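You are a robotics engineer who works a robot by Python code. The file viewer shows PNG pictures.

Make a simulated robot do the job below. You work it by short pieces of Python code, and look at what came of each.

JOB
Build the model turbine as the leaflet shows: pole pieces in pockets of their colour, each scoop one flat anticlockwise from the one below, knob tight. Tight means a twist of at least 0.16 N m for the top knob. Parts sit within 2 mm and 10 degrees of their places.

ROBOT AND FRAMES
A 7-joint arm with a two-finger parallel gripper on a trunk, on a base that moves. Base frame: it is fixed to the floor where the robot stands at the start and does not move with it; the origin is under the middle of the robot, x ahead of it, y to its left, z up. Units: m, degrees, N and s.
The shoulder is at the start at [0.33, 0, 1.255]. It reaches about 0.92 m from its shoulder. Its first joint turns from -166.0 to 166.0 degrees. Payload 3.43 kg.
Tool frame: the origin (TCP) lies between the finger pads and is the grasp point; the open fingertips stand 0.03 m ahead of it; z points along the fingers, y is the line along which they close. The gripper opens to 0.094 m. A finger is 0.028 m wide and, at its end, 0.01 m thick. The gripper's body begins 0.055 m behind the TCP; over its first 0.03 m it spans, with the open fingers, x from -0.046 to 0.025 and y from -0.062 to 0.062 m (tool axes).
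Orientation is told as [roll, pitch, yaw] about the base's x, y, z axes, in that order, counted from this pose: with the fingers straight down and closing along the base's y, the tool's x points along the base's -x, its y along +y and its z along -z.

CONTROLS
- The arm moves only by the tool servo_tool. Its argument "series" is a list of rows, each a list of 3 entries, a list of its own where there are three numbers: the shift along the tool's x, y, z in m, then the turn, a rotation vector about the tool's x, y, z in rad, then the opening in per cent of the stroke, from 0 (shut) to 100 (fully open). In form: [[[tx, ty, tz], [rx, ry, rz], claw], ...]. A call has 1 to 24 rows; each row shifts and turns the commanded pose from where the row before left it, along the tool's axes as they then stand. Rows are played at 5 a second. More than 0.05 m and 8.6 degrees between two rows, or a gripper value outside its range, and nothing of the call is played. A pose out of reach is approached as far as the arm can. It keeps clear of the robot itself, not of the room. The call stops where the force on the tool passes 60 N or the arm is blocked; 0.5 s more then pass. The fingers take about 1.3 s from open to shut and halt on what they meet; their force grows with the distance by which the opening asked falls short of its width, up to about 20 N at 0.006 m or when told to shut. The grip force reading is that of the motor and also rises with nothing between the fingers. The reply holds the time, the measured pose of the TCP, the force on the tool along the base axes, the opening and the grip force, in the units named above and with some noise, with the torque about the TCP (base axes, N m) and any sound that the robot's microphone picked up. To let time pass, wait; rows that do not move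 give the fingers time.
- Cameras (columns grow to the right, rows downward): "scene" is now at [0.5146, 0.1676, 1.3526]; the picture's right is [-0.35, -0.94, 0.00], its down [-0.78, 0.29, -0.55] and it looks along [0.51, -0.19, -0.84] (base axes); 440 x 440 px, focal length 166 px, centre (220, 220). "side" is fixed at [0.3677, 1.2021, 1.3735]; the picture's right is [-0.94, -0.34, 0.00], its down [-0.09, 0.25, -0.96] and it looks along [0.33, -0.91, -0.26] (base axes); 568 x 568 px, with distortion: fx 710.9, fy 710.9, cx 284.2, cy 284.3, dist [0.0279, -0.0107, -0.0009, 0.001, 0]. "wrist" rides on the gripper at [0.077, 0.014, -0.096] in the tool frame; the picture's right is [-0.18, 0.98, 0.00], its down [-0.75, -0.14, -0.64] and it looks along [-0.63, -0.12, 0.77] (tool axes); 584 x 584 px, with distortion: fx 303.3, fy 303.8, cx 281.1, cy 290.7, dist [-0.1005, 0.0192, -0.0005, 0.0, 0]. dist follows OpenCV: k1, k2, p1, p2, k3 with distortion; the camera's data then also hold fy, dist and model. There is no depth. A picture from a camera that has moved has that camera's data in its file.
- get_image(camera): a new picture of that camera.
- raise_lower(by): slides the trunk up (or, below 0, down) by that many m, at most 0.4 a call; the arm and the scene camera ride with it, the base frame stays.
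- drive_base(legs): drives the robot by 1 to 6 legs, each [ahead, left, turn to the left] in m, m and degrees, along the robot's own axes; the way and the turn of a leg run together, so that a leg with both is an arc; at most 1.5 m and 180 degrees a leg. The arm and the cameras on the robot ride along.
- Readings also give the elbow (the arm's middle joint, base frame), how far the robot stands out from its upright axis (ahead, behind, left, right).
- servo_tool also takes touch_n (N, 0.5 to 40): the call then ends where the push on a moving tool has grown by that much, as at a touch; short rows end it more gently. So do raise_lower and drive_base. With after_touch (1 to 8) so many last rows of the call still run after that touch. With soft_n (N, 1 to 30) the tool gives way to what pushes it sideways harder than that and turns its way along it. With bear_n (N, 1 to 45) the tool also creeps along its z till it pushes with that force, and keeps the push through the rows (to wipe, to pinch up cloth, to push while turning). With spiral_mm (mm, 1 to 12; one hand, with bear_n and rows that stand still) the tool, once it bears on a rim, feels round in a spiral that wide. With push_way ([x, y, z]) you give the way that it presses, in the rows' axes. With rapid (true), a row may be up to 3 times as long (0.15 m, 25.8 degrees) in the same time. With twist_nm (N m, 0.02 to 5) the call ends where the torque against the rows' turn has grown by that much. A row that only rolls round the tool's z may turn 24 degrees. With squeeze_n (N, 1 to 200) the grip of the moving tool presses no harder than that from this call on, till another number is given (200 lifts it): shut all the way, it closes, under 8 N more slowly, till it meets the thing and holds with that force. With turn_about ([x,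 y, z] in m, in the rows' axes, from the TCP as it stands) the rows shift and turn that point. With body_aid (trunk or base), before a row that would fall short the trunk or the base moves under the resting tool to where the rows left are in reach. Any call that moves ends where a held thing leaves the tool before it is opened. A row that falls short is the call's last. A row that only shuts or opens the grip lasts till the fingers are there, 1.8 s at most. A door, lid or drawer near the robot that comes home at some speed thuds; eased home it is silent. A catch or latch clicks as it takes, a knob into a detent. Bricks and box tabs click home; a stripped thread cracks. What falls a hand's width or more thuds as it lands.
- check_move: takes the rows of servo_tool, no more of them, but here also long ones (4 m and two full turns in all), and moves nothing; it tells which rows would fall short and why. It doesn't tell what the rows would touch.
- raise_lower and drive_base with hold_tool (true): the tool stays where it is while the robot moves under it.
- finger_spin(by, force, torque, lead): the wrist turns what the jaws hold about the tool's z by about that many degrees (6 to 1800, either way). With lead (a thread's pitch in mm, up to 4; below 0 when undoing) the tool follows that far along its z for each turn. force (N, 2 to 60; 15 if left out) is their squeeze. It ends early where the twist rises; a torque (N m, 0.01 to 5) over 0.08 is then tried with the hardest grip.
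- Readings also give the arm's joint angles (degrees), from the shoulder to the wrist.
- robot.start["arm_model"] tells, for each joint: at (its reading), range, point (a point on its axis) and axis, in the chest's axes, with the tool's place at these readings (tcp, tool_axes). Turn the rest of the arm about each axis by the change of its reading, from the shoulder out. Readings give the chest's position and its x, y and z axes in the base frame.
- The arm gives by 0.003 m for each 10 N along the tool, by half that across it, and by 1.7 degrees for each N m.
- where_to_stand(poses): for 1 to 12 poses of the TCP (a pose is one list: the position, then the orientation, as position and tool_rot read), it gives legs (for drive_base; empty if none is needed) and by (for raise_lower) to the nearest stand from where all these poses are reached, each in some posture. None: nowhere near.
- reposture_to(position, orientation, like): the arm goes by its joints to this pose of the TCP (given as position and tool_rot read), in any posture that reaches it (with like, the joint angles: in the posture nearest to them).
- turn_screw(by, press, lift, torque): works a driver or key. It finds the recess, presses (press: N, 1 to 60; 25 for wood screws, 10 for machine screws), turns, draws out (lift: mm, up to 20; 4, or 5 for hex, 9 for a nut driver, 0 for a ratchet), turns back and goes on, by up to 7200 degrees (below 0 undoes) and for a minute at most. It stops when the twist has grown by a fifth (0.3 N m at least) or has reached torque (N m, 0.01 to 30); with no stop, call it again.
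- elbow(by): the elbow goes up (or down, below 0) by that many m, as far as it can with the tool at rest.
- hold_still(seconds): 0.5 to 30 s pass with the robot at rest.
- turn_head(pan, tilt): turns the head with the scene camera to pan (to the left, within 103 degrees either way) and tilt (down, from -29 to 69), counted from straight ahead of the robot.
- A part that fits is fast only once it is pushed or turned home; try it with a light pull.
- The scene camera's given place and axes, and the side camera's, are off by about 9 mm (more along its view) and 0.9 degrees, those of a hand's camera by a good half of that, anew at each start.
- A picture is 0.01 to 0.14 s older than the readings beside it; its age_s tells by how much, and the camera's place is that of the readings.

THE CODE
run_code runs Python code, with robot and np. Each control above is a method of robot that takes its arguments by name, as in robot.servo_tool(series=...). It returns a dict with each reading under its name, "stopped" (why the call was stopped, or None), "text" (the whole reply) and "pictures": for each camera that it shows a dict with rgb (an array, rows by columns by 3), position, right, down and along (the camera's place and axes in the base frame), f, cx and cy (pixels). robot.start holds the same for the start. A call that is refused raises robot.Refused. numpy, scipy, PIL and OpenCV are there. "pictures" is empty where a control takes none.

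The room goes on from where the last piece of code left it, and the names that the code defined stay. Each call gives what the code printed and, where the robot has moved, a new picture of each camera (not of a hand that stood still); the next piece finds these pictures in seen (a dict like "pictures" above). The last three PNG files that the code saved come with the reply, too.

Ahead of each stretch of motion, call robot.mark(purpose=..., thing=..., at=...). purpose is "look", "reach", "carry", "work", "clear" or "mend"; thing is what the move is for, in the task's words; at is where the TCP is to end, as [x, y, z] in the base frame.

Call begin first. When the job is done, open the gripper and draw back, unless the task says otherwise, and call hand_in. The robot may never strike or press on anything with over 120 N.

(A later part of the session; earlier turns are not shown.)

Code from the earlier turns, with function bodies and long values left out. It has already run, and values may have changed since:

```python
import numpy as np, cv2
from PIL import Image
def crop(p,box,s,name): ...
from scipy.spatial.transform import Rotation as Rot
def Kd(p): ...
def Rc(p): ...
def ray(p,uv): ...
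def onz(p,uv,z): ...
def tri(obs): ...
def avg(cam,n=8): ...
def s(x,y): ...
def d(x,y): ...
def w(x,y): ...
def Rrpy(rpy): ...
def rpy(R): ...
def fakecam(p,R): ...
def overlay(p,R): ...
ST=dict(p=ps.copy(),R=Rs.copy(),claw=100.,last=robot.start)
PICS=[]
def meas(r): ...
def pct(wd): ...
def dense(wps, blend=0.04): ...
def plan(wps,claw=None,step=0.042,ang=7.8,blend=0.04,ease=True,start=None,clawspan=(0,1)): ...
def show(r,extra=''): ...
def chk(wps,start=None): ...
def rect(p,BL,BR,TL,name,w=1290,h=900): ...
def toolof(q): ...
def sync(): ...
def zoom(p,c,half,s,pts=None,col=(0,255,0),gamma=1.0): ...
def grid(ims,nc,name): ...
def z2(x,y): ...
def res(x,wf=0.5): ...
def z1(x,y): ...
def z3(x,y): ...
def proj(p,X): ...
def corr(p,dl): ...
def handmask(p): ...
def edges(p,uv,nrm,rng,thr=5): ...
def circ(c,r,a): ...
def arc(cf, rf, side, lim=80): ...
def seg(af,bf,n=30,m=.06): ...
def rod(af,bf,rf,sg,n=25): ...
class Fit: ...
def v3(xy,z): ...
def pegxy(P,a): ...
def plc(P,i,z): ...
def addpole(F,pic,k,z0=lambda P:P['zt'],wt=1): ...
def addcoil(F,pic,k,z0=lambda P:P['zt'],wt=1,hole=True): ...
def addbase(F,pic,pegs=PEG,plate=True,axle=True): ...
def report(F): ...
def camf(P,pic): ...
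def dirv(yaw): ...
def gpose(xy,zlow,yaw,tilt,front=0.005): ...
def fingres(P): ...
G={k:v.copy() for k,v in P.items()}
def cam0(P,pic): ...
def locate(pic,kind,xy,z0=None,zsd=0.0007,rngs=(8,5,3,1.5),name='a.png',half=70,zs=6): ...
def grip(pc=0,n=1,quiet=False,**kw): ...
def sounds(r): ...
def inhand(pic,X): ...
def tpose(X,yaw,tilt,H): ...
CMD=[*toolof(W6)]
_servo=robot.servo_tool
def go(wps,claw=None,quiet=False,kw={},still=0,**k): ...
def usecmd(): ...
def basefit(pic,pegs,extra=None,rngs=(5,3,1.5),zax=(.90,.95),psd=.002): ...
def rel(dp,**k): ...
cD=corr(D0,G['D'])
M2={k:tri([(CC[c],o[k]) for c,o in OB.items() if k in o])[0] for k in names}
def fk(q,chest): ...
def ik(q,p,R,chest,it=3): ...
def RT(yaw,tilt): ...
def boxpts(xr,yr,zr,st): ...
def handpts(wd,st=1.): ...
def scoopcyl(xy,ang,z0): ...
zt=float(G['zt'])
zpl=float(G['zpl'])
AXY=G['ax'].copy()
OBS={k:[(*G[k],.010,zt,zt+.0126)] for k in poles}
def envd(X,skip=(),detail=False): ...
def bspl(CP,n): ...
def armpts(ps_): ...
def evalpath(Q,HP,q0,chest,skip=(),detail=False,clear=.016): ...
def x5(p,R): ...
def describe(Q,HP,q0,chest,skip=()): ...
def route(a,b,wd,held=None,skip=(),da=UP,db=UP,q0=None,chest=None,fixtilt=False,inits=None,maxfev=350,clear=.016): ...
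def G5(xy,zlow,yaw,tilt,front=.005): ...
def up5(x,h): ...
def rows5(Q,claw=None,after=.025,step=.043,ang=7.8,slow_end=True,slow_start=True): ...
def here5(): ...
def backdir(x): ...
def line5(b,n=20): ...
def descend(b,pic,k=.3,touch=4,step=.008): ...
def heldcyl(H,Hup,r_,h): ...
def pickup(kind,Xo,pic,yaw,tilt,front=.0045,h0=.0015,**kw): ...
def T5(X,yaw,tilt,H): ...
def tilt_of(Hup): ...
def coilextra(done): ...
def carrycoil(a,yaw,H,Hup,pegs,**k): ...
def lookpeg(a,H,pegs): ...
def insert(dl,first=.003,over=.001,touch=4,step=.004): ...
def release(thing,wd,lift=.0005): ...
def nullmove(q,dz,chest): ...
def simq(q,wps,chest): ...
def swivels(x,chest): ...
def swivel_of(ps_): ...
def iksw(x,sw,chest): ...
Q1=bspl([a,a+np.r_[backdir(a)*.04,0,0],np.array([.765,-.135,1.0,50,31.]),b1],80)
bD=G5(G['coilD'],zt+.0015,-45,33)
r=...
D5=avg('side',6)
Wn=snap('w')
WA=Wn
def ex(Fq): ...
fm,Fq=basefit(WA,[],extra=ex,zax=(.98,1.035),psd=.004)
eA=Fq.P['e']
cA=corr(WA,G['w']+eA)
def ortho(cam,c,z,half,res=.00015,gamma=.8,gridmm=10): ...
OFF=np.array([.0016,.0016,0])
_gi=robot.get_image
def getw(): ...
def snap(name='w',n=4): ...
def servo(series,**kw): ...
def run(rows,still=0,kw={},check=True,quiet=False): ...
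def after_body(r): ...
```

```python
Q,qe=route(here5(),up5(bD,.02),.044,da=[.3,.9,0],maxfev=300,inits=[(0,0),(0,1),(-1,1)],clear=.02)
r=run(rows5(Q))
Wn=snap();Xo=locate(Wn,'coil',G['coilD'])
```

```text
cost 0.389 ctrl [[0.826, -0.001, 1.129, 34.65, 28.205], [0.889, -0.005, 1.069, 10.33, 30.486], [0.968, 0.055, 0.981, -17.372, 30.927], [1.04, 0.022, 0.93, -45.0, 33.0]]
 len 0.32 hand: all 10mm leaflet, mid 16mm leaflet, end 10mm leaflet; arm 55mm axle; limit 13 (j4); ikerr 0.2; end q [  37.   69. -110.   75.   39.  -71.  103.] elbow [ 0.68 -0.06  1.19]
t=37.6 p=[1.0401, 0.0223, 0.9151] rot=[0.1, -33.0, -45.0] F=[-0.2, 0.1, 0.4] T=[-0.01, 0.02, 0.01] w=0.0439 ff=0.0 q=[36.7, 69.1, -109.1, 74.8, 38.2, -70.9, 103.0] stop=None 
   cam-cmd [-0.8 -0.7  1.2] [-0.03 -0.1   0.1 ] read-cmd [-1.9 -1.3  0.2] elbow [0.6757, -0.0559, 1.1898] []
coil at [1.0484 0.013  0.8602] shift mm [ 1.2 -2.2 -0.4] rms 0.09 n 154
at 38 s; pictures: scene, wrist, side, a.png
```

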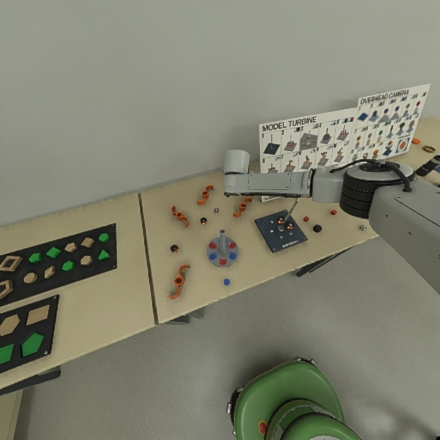

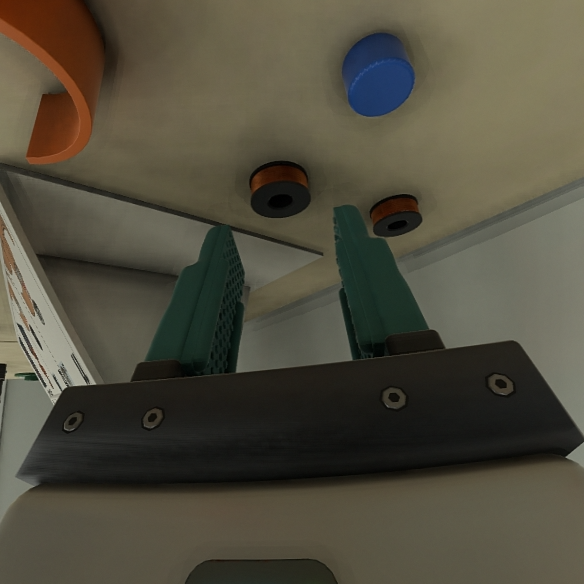

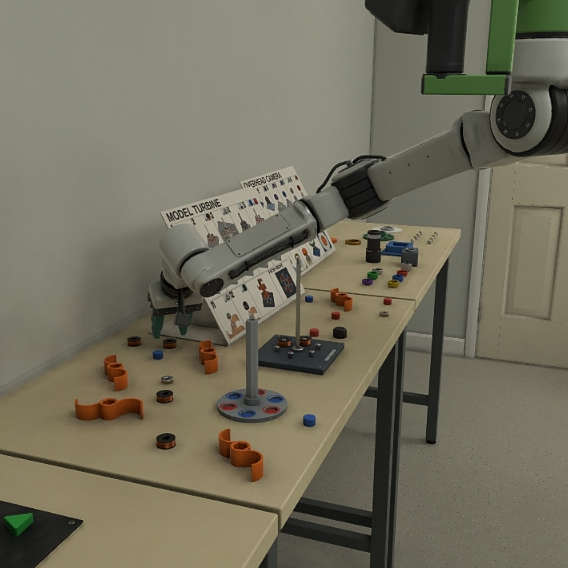

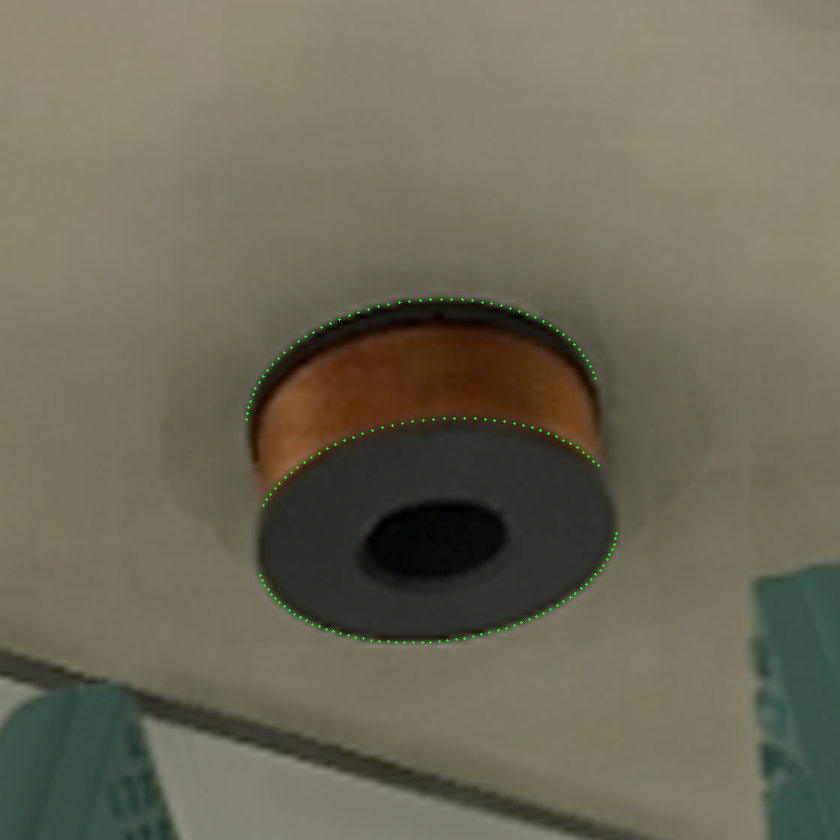

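```python
descend.__defaults__=(.75,4,.008)
H,Hup=pickup('coil',Xo,Wn,-45,33);OBS.pop('coilD')
dl,Wn=carrycoil(30,-90,H,Hup,[90,150,210],maxfev=300)
```

```text
t=38.9 p=[1.0422, 0.0208, 0.8924] rot=[0.1, -33.0, -44.9] F=[-0.4, -0.8, -0.1] T=[-0.01, 0.0, 0.01] w=0.0439 ff=0.0 q=[35.3, 67.0, -109.5, 70.6, 37.1, -68.2, 102.5] stop=None 
   cam-cmd [-0.8 -0.9 -0.6] [ 0.03 -0.1   0.21] read-cmd [-1.9 -0.8 -1.1] elbow [0.6787, -0.0475, 1.1795] []
t=40.3 p=[1.0427, 0.0203, 0.8927] rot=[0.1, -33.0, -44.9] F=[0.3, -1.2, 0.0] T=[-0.03, -0.02, 0.02] w=0.027 ff=20.3 q=[35.0, 67.8, -110.6, 70.5, 38.0, -67.6, 103.2] stop=None 
coil at [1.0484 0.013  0.8602] shift mm [ 0. -0. -0.] rms 0.13 n 150
in hand [ 0.0113 -0.0001  0.0333] front/height of low corner mm [4.1 1.3]
cost 0.324 ctrl [[1.043, 0.02, 0.914, -45.0, 33.0], [0.943, 0.031, 0.949, -67.512, 32.985], [0.982, 0.016, 0.932, -53.757, 32.971], [0.824, 0.002, 0.936, -90.0, 32.956]]
 len 0.24 hand: all -1mm table, mid 15mm leaflet, end 3mm pegs; arm 44mm axle; limit 2 (j6); ikerr 0.1; end q [  57.   58. -110.  109.   36. -112.  147.] elbow [ 0.58 -0.12  1.13]
t=42.6 p=[0.8252, 0.0026, 0.9179] rot=[-0.1, -33.0, -90.1] F=[-0.3, -0.3, -0.6] T=[0.0, 0.0, 0.01] w=0.027 ff=20.3 q=[56.9, 57.4, -109.3, 108.2, 35.3, -112.6, 146.0] stop=None 
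   cam-cmd [ 0.8 -2.  -1.5] [-0.02  0.09 -0.05] read-cmd [-0.2 -1.3 -2.7] elbow [0.5794, -0.116, 1.1265] []
base fit e [-0.01 -0.42 -2.31 -0.03 -0.04  0.06] rms 0.24 n 181
coil at [ 0.8244 -0.0082  0.8851] shift mm [0.  0.2 0. ] rms 0.13 n 131
seat-coil mm [ -0.99    -0.4719 -13.5682]
at 43 s; pictures: scene, wrist, side, b.png, a.png
```

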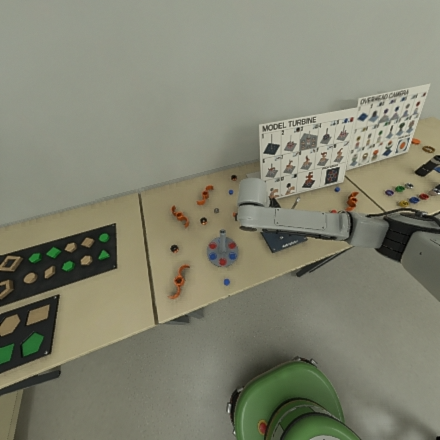

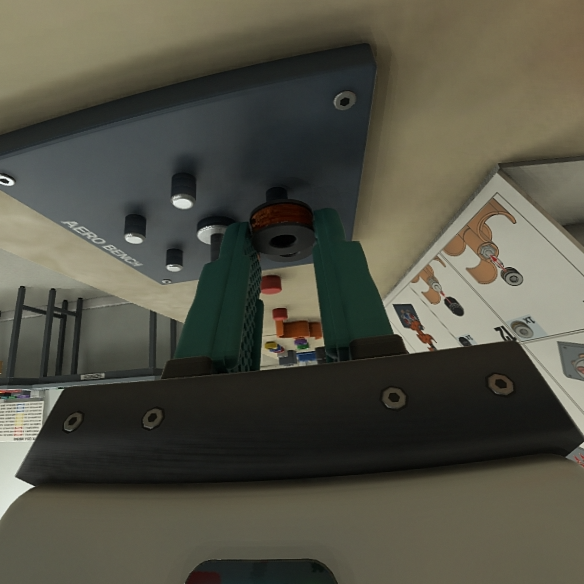

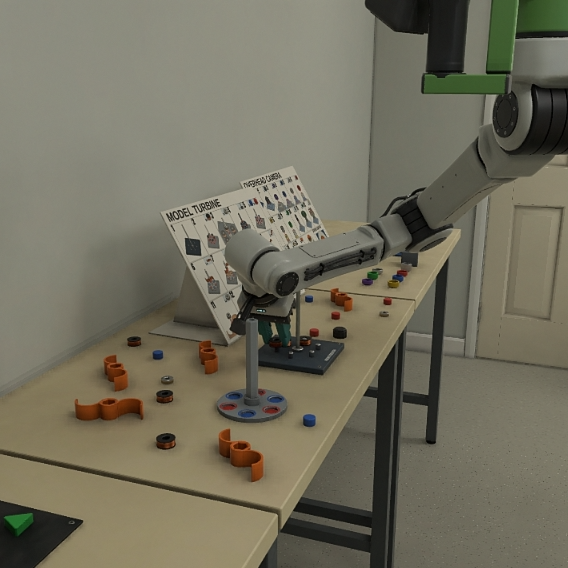

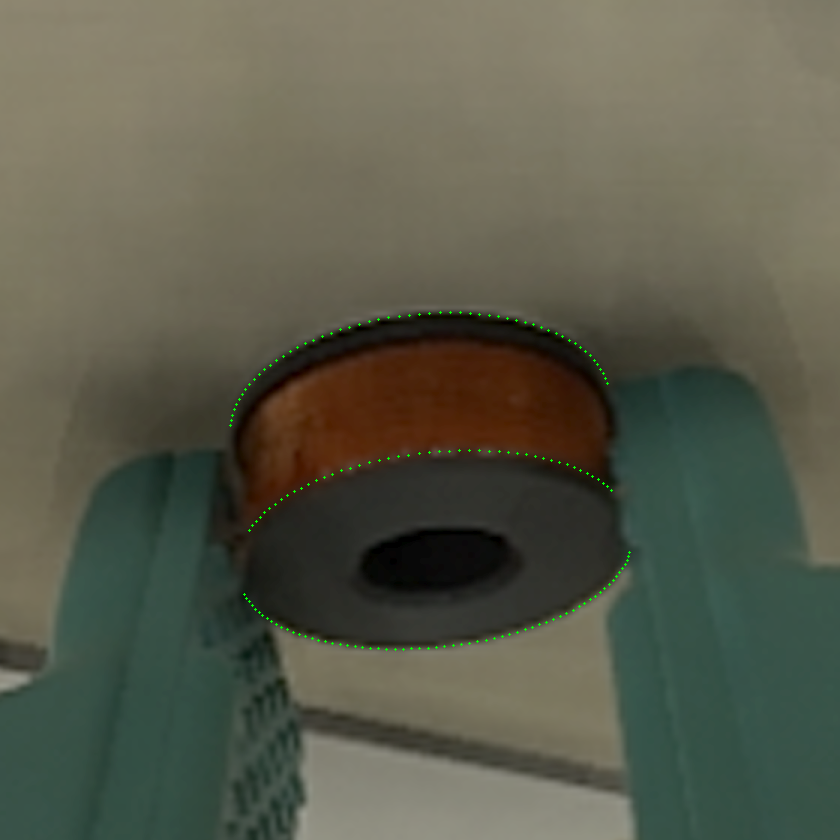

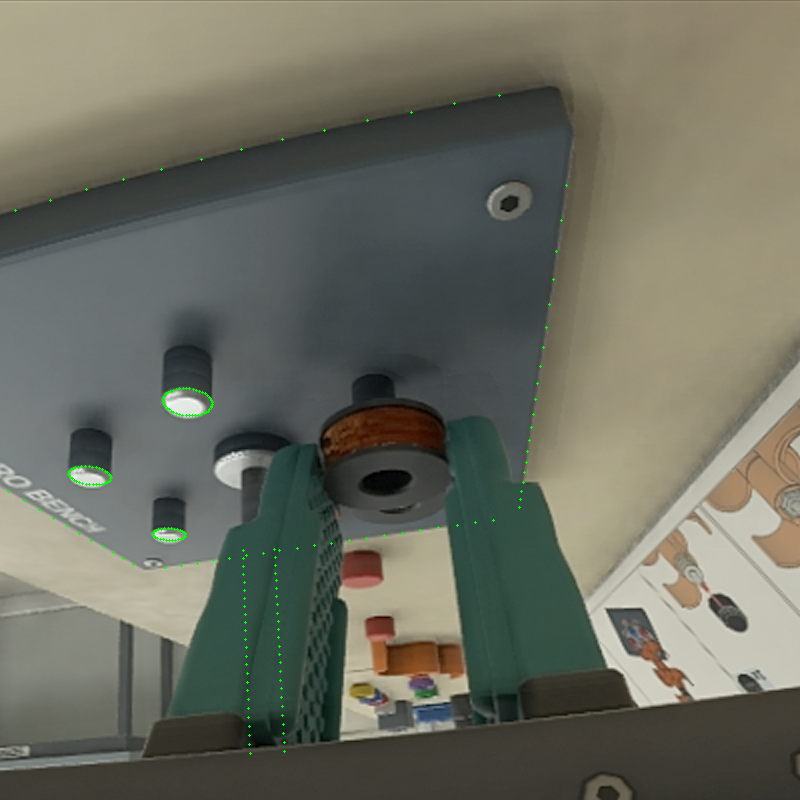

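```python
r=insert(dl*[.9,.9,1],first=.0015,touch=8)
dl,Wn=lookpeg(30,H,[90,150,210])
grid([zoom(Wn,(284,228),50,6,gamma=.6)],1,'a.png')
```

```text
t=43.8 p=[0.8243, 0.0017, 0.9051] rot=[0.0, -33.1, -90.1] F=[0.3, -0.4, 0.8] T=[-0.04, 0.01, -0.03] w=0.027 ff=20.1 q=[56.9, 57.2, -110.8, 107.0, 34.8, -110.9, 146.5] stop=None 
   cam-cmd [-0.1 -1.2  0.3] [-0.14  0.09  0.02] read-cmd [-0.2 -1.7 -0.9] elbow [0.5782, -0.117, 1.1234] []
base fit e [ 0.66 -0.86 -1.67 -0.03 -0.03  0.07] rms 0.20 n 181
coil at [ 0.8227 -0.0075  0.8724] shift mm [0.1 0.5 0.2] rms 0.14 n 135
seat-coil mm [ 0.0251 -0.5535 -0.3766]
at 44 s; pictures: scene, wrist, side, a.png
```

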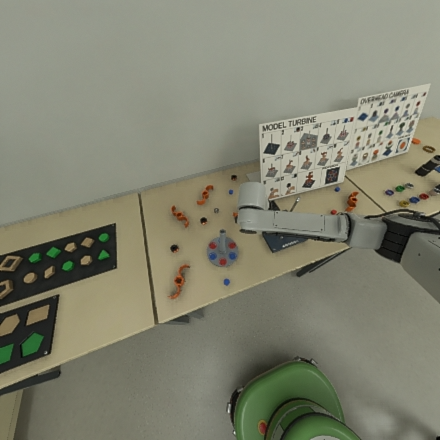

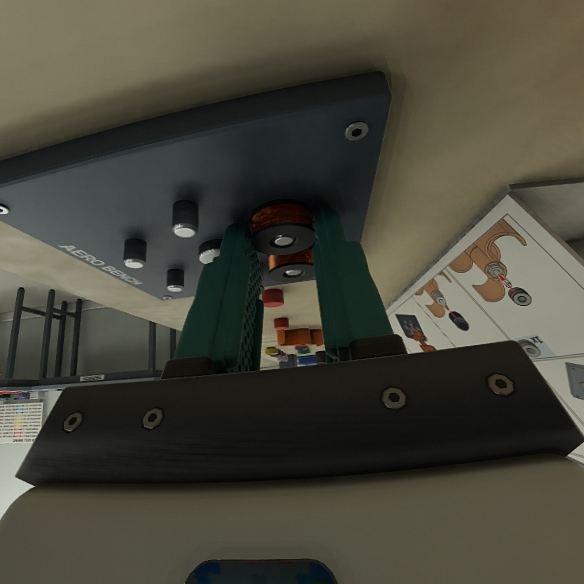

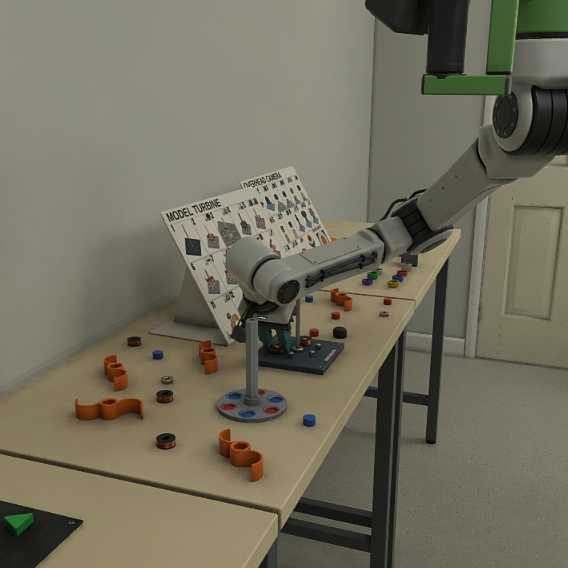

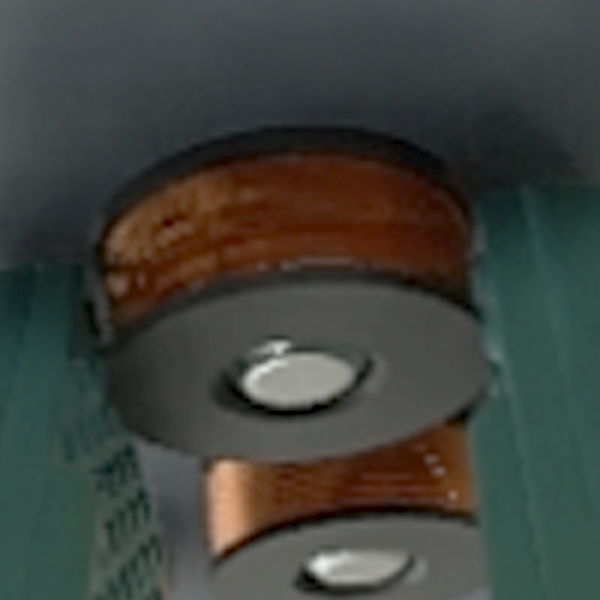

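```python
r=release('coil',.033,0);OBS['c30']=[(*pegxy(G,30),.014,zpl,zpl+.012)]
def chest(): return np.array(ST['last']['chest position'])-OFF
_route=route
def route(a,b,wd,**k):
    k.setdefault('chest',chest());return _route(a,b,wd,**k)
bC=G5(G['coilC'],zt+.0015,-25,35)
Q,qe=route(here5(),up5(bC,.02),.034,da=backdir(here5()),maxfev=400)
h90=G5(pegxy(G,90),zpl+.016,-68,35)
Q2,q2=route(bC,h90,.028,q0=qe,skip=('coilC',),fixtilt=True,maxfev=150)
print(swivel_of(fk(qe,chest())[2]),swivel_of(fk(q2,chest())[2]))
```

```text
t=44.5 p=[0.8239, 0.0026, 0.9043] rot=[-0.1, -33.0, -89.9] F=[-0.8, 0.9, 1.0] T=[0.02, -0.03, 0.04] w=0.0328 ff=0.0 q=[56.9, 57.1, -110.8, 107.0, 34.7, -110.9, 146.5] stop=None 
   cam-cmd [-0.5 -1.5  0.8] [-0.15  0.08  0.05] read-cmd [-0.6 -0.8 -1.7] elbow [0.5782, -0.117, 1.1234] ['mean force: [-0.21, -0.35, 0.96]']
cost 0.402 ctrl [[0.823, 0.016, 0.928, -90.0, 32.956], [0.88, 0.015, 0.937, -59.294, 19.86], [0.994, 0.032, 0.934, -53.328, 34.386], [1.112, 0.034, 0.93, -25.0, 35.0]]
 len 0.31 hand: all 1mm plate, mid 11mm c30, end 10mm coilC; arm 48mm axle; limit 3 (j6); ikerr 0.2; end q [  29.   70. -110.   58.   43.  -51.   81.] elbow [ 0.7  -0.02  1.2 ]
cost 0.371 ctrl [[1.112, 0.034, 0.915, -25.0, 35.0], [1.0, 0.044, 0.931, -42.953, 35.0], [0.944, 0.032, 0.94, -46.388, 35.0], [0.784, 0.024, 0.936, -68.0, 35.0]]
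 len 0.34 hand: all 1mm table, mid 16mm scD, end 11mm pegs; arm 54mm axle; limit 6 (j6); ikerr 0.1; end q [  63.   59. -122.  121.   23. -109.  135.] elbow [ 0.54 -0.14  1.12]
-2.5245877501496246 -18.108894222779877
at 45 s; pictures: scene, wrist, side
```

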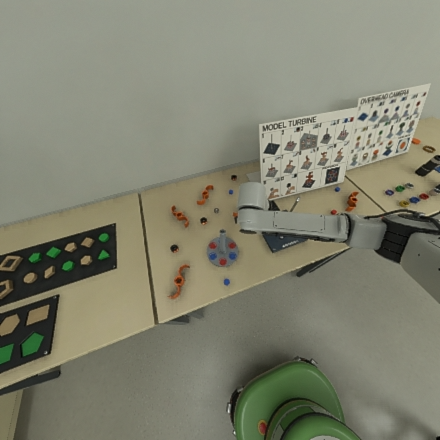

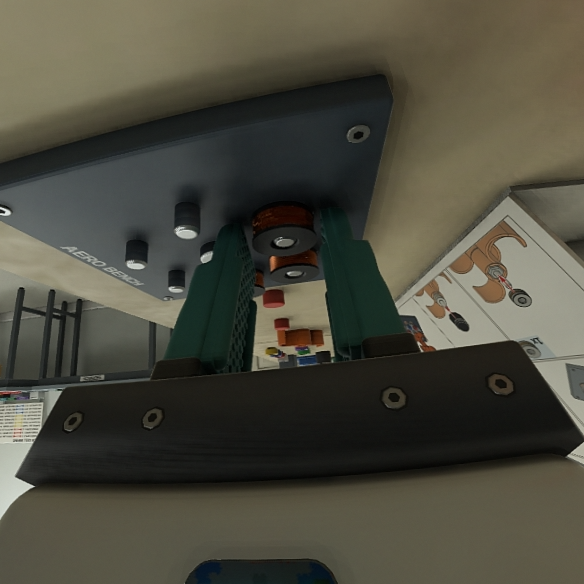

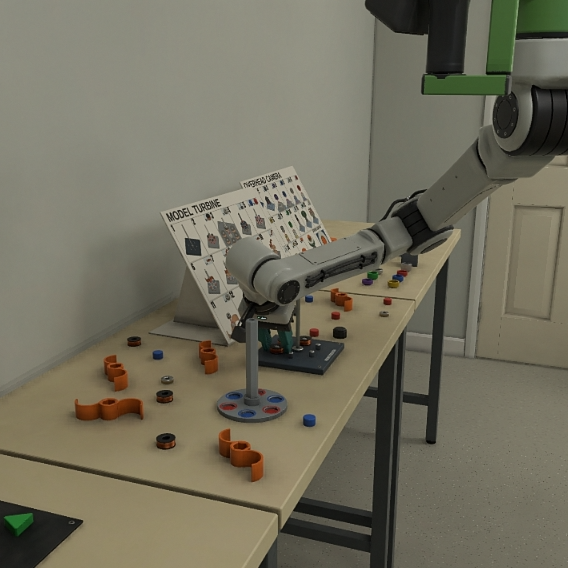

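```python
def goto(Q,wd=None,after=.05,still=0,skip=(),**k):
    if wd is not None:
        far=np.linalg.norm(Q[:,:3]-Q[0,:3],axis=1)>after*.9;HP=handpts(wd,.8);dm=min((envd(np.c_[HP[:,:3]@RT(x[3],x[4]).T+x[:3],HP[:,3]],skip,True) for x in Q[far][::2]),default=(1,''))
        print(' opened clearance %.0f mm %s'%(dm[0]*1e3,dm[1]))
        if dm[0]<.006: raise RuntimeError('tight when opened')
    return run(rows5(Q,None if wd is None else pct(wd),after=after,**k),still=still)
robot.mark(purpose='reach',thing='coil',at=bC[:3].tolist())
r=goto(Q,.044)
Wn=snap();Xo=locate(Wn,'coil',G['coilC'])
```

```text
opened clearance 13 mm leaflet
t=47.4 p=[1.1138, 0.0347, 0.9147] rot=[-0.4, -34.9, -24.8] F=[-0.5, 0.0, -0.6] T=[-0.03, 0.01, 0.0] w=0.044 ff=0.1 q=[28.6, 70.1, -109.2, 57.4, 43.3, -51.3, 80.4] stop=None 
   cam-cmd [ 0.2 -0.8 -0. ] [-0.28  0.26  0.  ] read-cmd [ 0.7 -0.5 -0. ] elbow [0.7035, -0.0171, 1.1984] []
coil at [1.1215 0.0271 0.859 ] shift mm [ 0.3 -1.9 -1.6] rms 0.12 n 157
at 47 s; pictures: scene, wrist, side, a.png
```

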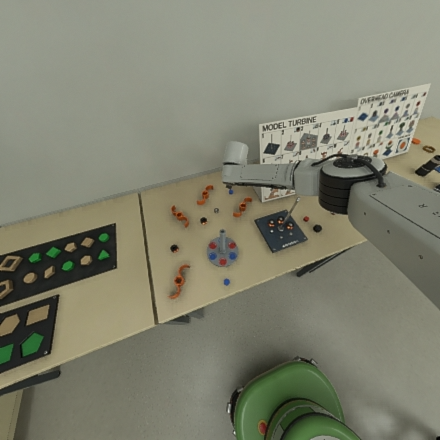

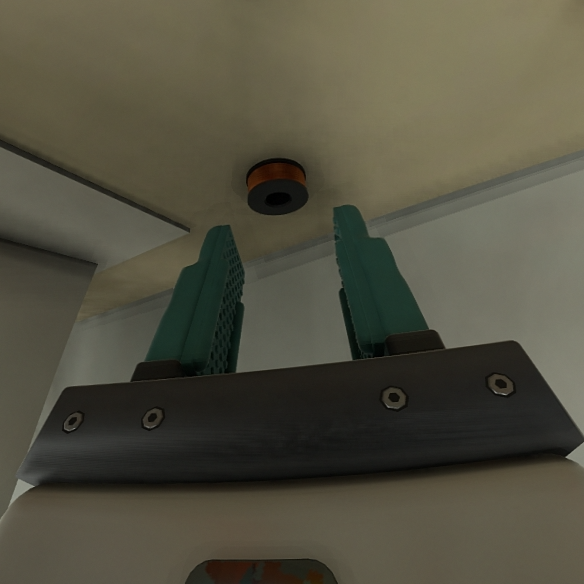

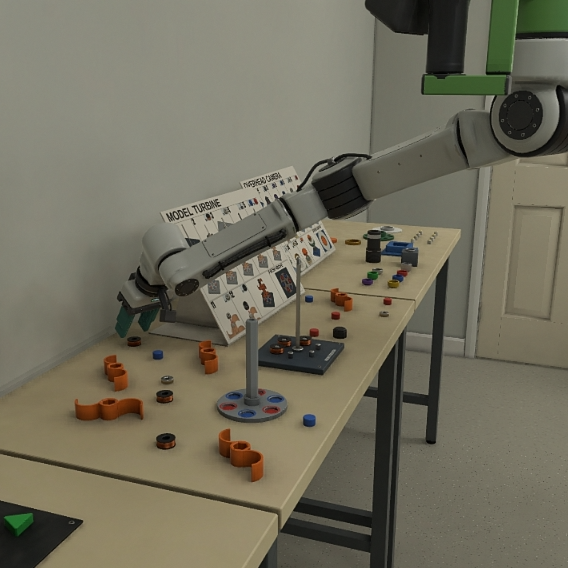

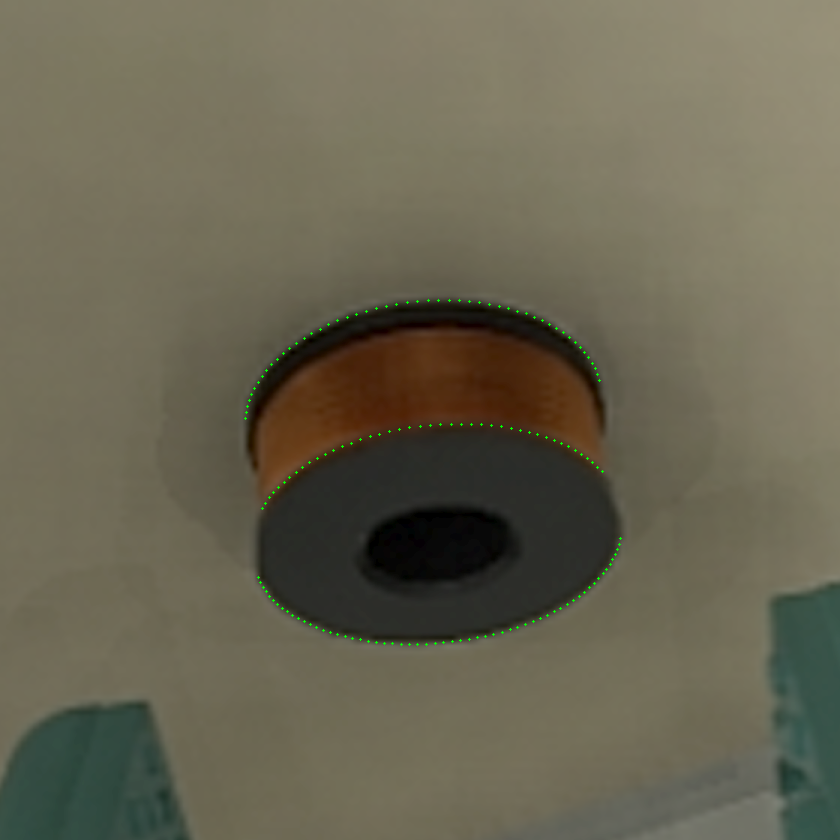

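```python
def seatcoil(a,H,pegs,dl):
    assert np.hypot(*dl[:2])<.004 and -.019<dl[2]<-.011,dl
    r=insert(dl*[.9,.9,1],first=min(.002,-dl[2]-.012),touch=8)
    dl,Wn=lookpeg(a,H,pegs);grid([zoom(Wn,(284,228),50,6,gamma=.6)],1,'b.png');return dl
H,Hup=pickup('coil',Xo,Wn,-25,35,h0=.0018);OBS.pop('coilC')
dl,Wn=carrycoil(90,-68,H,Hup,[150,210],maxfev=300)
dl=seatcoil(90,H,[150,210],dl)
```

```text
t=48.8 p=[1.1134, 0.0346, 0.8941] rot=[-0.5, -34.8, -24.8] F=[-1.6, 0.8, 1.3] T=[0.02, 0.03, 0.05] w=0.044 ff=0.1 q=[26.8, 67.9, -109.1, 52.9, 42.7, -48.8, 79.9] stop=None 
   cam-cmd [-0.7  0.6  0.2] [-0.38  0.2  -0.08] read-cmd [-0.3  1.   0.7] elbow [0.6995, -0.0041, 1.1835] []
t=49.7 p=[1.1138, 0.0347, 0.8939] rot=[0.0, -34.9, -24.9] F=[0.4, -0.6, 0.8] T=[0.02, -0.02, 0.03] w=0.0271 ff=20.3 q=[26.9, 67.8, -108.9, 52.9, 42.7, -48.6, 79.8] stop=None 
coil at [1.1217 0.0273 0.8601] shift mm [0.2 0.2 1.1] rms 0.11 n 151
in hand [ 0.0098 -0.0001  0.0339] front/height of low corner mm [5.7 0.8]
cost 0.379 ctrl [[1.112, 0.032, 0.913, -25.0, 35.0], [1.006, 0.038, 0.926, -43.7, 34.955], [0.977, 0.041, 0.941, -44.39, 34.909], [0.784, 0.025, 0.935, -68.0, 34.864]]
 len 0.34 hand: all -1mm table, mid 15mm c30, end 3mm pegs; arm 51mm axle; limit 5 (j6); ikerr 0.2; end q [  64.   57. -121.  121.   22. -110.  133.] elbow [ 0.54 -0.14  1.12]
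t=52.3 p=[0.783, 0.0239, 0.9181] rot=[0.2, -35.0, -68.2] F=[-0.2, 0.4, -0.8] T=[-0.02, 0.0, -0.01] w=0.027 ff=20.6 q=[64.1, 58.2, -122.3, 121.3, 22.0, -108.8, 134.6] stop=None 
   cam-cmd [-0.2 -1.7 -1.1] [-0.04 -0.23 -0.17] read-cmd [-2.7 -2.4 -1.8] elbow [0.5425, -0.1435, 1.1207] []
base fit e [-0.32 -1.22 -2.28 -0.06  0.01 -0.06] rms 0.22 n 159
coil at [0.788  0.0127 0.8854] shift mm [-0.1  0.3  0. ] rms 0.15 n 143
seat-coil mm [  1.0437  -0.862  -13.082 ]
t=53.5 p=[0.7848, 0.0252, 0.9039] rot=[0.0, -34.9, -68.3] F=[-0.6, -2.6, 0.7] T=[-0.1, 0.03, -0.04] w=0.027 ff=20.5 q=[63.5, 58.1, -123.4, 119.4, 21.7, -107.2, 135.3] stop=None 
   cam-cmd [-1.2 -0.8 -0. ] [-0.16 -0.15 -0.14] read-cmd [-1.8 -0.3 -1.9] elbow [0.5444, -0.1417, 1.1209] []
base fit e [ 1.26 -0.55 -1.64 -0.04 -0.04 -0.04] rms 0.14 n 134
coil at [0.7877 0.0128 0.8724] shift mm [-0.2  0.3  0. ] rms 0.12 n 119
seat-coil mm [-0.2273 -0.573  -0.7108]
at 54 s; pictures: scene, wrist, side, a.png, b.png
```

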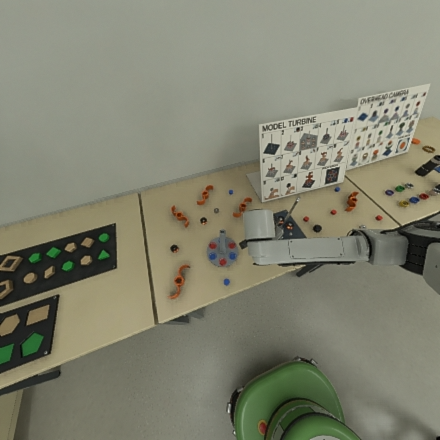

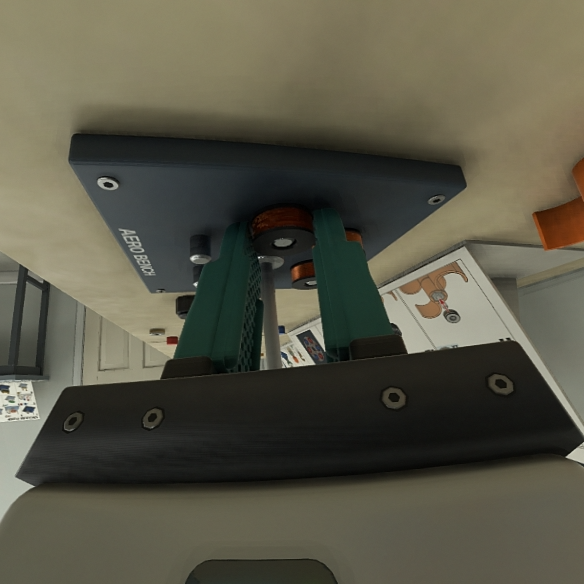

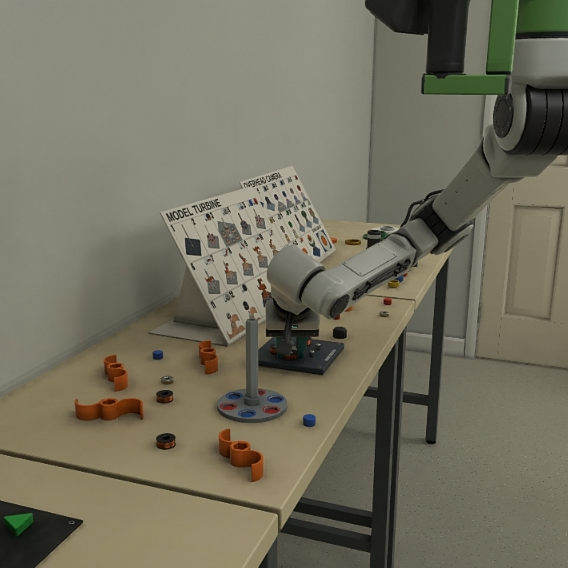

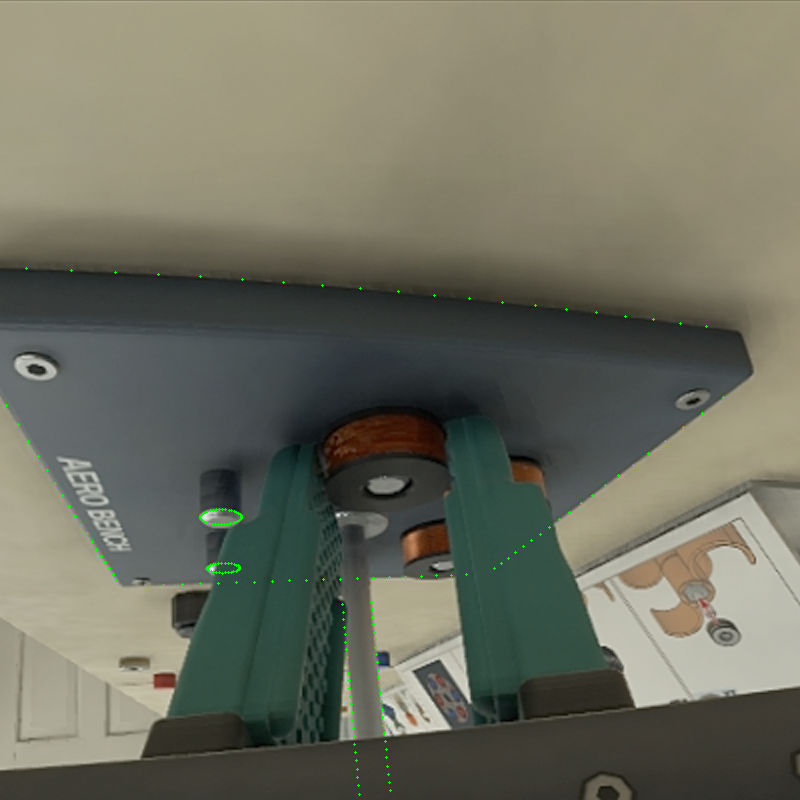

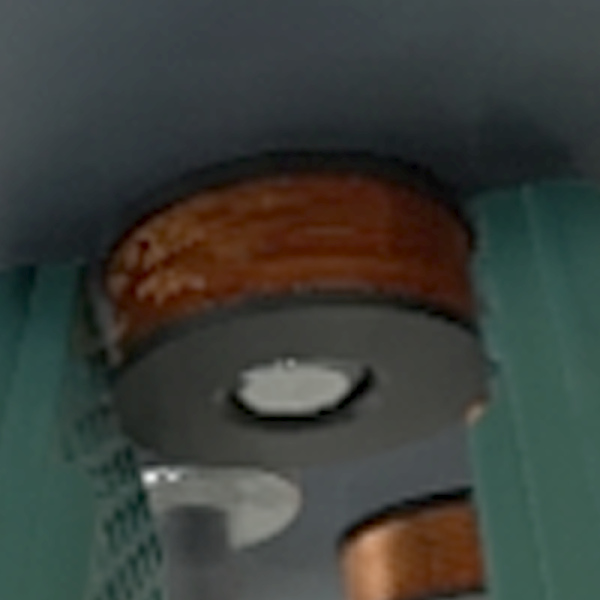

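```python
r=release('coil',.033,-.0003);OBS['c90']=[(*pegxy(G,90),.014,zpl,zpl+.012)]
h150=G5(pegxy(G,150),zpl+.016,-10,35)
opts={}
for yaw in(-55,45):
    b=G5(G['coilB'],zt+.0015,yaw,35);print('yaw',yaw)
    Q,qe=route(here5(),up5(b,.02),.04,da=backdir(here5()),maxfev=300)
    Q2,q2=route(b,h150,.028,q0=qe,skip=('coilB',),fixtilt=True,maxfev=250);opts[yaw]=(b,Q)
```

```text
t=54.4 p=[0.7844, 0.0266, 0.9044] rot=[-0.1, -35.0, -68.1] F=[0.3, -0.4, -0.7] T=[0.02, 0.0, 0.01] w=0.0331 ff=0.1 q=[63.3, 58.0, -123.3, 119.3, 21.7, -107.2, 135.4] stop=None 
   cam-cmd [-1.6  1.2 -0.6] [-0.07 -0.06 -0.13] read-cmd [-2.2  1.1 -1.1] elbow [0.5441, -0.1374, 1.1207] []
yaw -55
cost 0.331 ctrl [[0.779, 0.039, 0.929, -68.0, 34.864], [0.876, 0.045, 0.953, -63.555, 18.866], [0.877, 0.144, 0.963, -62.649, 28.582], [0.926, 0.251, 0.934, -55.0, 35.0]]
 len 0.31 hand: all 1mm plate, mid 13mm c90, end 12mm coilB; arm 59mm rotor; limit 6 (j6); ikerr 0.1; end q [  18.   60. -103.   87.   34. -101.  132.] elbow [0.69 0.05 1.14]
cost 0.447 ctrl [[0.926, 0.251, 0.934, -55.0, 35.0], [0.877, 0.152, 1.023, -36.586, 35.0], [0.805, 0.099, 1.01, -16.326, 35.0], [0.742, -0.005, 0.949, -10.0, 35.0]]
 len 0.40 hand: all 1mm table, mid 12mm axle, end 11mm pegs; arm 44mm rotor; limit 3 (j3); ikerr 0.2; end q [  83.   77. -144.  132.    0.  -62.   96.] elbow [ 0.44 -0.23  1.22]
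yaw 45
cost 0.413 ctrl [[0.779, 0.038, 0.928, -68.0, 34.864], [0.837, 0.082, 0.936, -31.841, 27.877], [0.892, 0.172, 0.932, 3.994, 23.972], [0.925, 0.234, 0.934, 45.0, 35.0]]
 len 0.27 hand: all 1mm plate, mid 11mm c90, end 12mm coilB; arm 67mm rotor; limit 7 (j6); ikerr 0.1; end q [  41.   79. -127.  104.   35.  -30.   51.] elbow [ 0.67 -0.1   1.24]
cost 0.359 ctrl [[0.925, 0.234, 0.922, 45.0, 35.0], [0.866, 0.137, 0.908, 37.3, 35.0], [0.812, 0.111, 0.934, 17.057, 35.0], [0.742, -0.005, 0.938, -10.0, 35.0]]
 len 0.32 hand: all 1mm table, mid 14mm rotor, end 11mm pegs; arm 54mm rotor; limit 8 (j3); ikerr 0.1; end q [  92.   67. -139.  132.    3.  -65.   80.] elbow [ 0.39 -0.21  1.16]
at 54 s; pictures: scene, wrist, side
```

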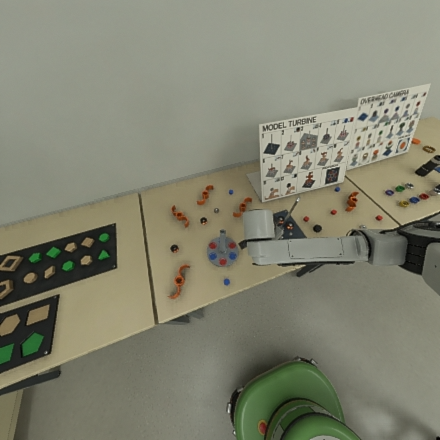

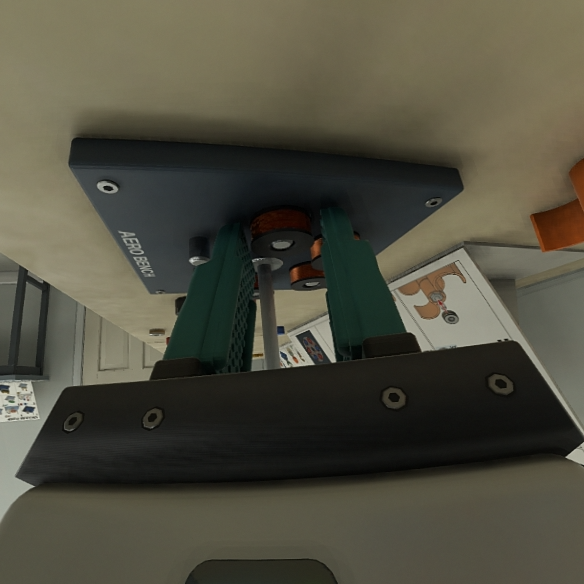

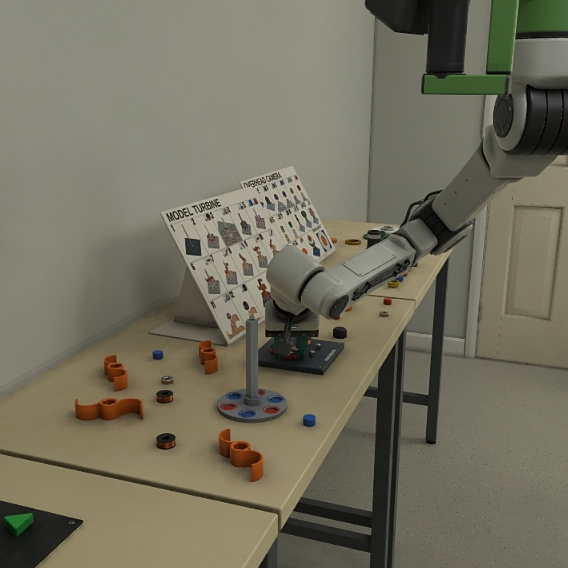

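```python
OBS['rotor']=[(.7835,.215,.019,zt,1.018),(.7835,.215,.06,zt,zt+.01)]
b=G5(G['coilB'],zt+.0015,48,35)
Q,qe=route(here5(),up5(b,.02),.04,da=backdir(here5()),maxfev=400)
robot.mark(purpose='reach',thing='coil',at=b[:3].tolist())
r=goto(Q,.044)
Wn=snap();Xo=locate(Wn,'coil',G['coilB'])
```

```text
cost 0.423 ctrl [[0.779, 0.039, 0.929, -68.0, 34.864], [0.842, 0.105, 0.935, -6.774, 27.022], [0.911, 0.161, 0.936, 33.126, 31.329], [0.925, 0.234, 0.93, 48.0, 35.0]]
 len 0.27 hand: all 1mm plate, mid 10mm c90, end 12mm coilB; arm 57mm rotor; limit 7 (j6); ikerr 0.1; end q [  39.   83. -131.  102.   34.  -24.   55.] elbow [ 0.68 -0.09  1.26]
 opened clearance 13 mm coilB
t=58.5 p=[0.9248, 0.2354, 0.9135] rot=[-0.3, -35.0, 48.1] F=[0.1, -0.2, 0.8] T=[0.0, -0.02, -0.02] w=0.044 ff=0.1 q=[39.3, 82.3, -131.0, 102.7, 34.1, -24.8, 54.1] stop=None 
   cam-cmd [-2.3  0.5  0.7] [-0.08 -0.21  0.01] read-cmd [-1.7  0.1 -1.2] elbow [0.6837, -0.0928, 1.2604] []
coil at [0.9314 0.2409 0.8599] shift mm [-0.8 -0.9 -0.7] rms 0.09 n 157
at 58 s; pictures: scene, wrist, side, a.png
```

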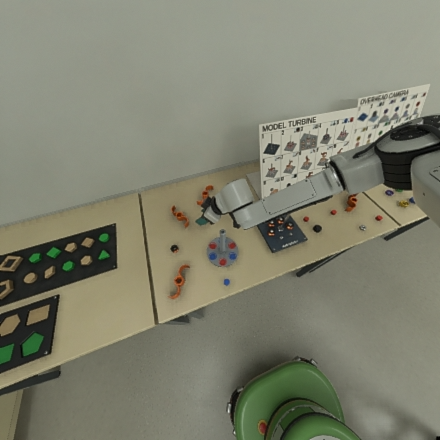

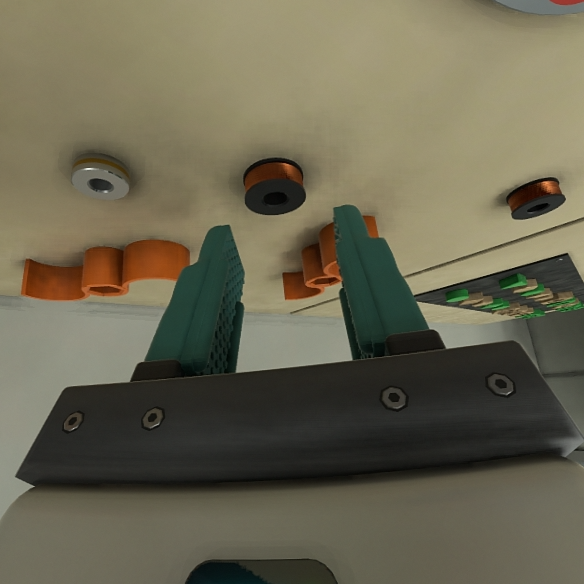

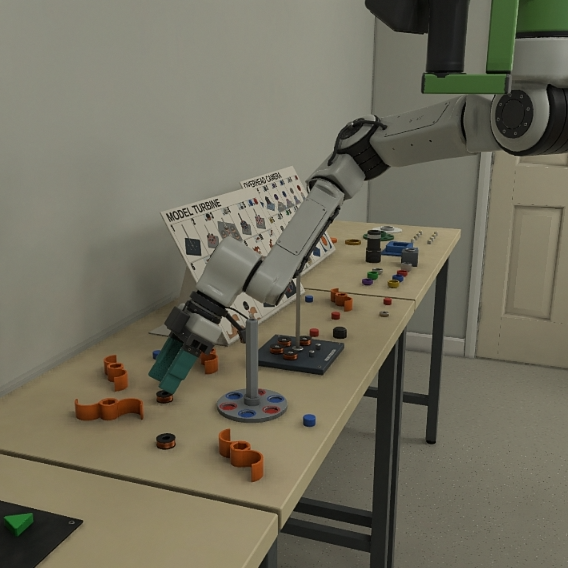

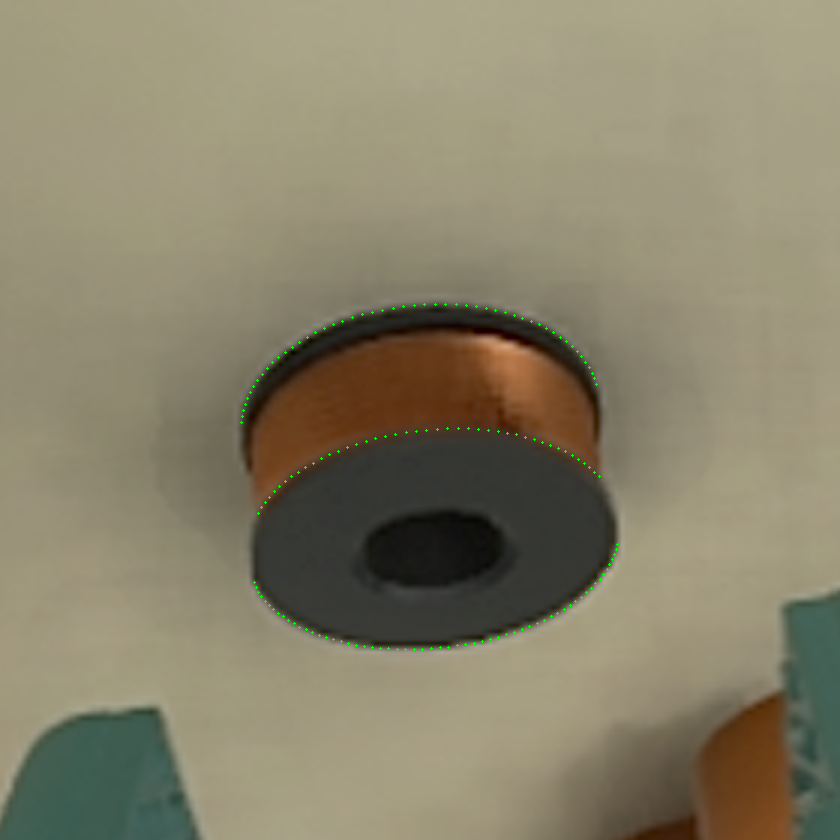

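```python
def skel(pic,cam,q,ch_):
    im=cv2.resize(pic['rgb'],None,fx=2,fy=2,interpolation=cv2.INTER_CUBIC);p,R,ps_,ax=fk(q,ch_)
    def ball(X,r_,col):
        z=(X-cam['position'])@cam['_R'][:,2];u=proj(cam,X)*2+.5;cv2.circle(im,(int(u[0]),int(u[1])),max(1,int(2*cam['f']*r_/z)),col,1)
    for a in armpts(ps_): ball(a[:3],a[3],(255,255,0))
    for k in(.03,.06,.09): ball(ps_[5]+k*ax[5],.003,(255,0,0));ball(ps_[5]-k*ax[5],.003,(0,0,255))
    for a in handpts(.044)[-7:]: ball(R@a[:3]+p,a[3],(0,255,0))
    return im
Dn=avg('side',2);Sn=avg('scene',2);Sn['position']=Sn['position']-OFF
Image.fromarray(skel(Dn,cD,ST['last']['joint angles'],chest())[150:850,250:1136]).save('a.png')
Image.fromarray(cv2.resize(skel(Sn,corr(Sn,G['S']),ST['last']['joint angles'],chest())[200:560,350:880],None,fx=2,fy=2)).save('b.png')
print(fk(ST['last']['joint angles'],chest())[3][5])
```

```text
[0.8788 0.1029 0.4659]
at 58 s; pictures: a.png, b.png
```

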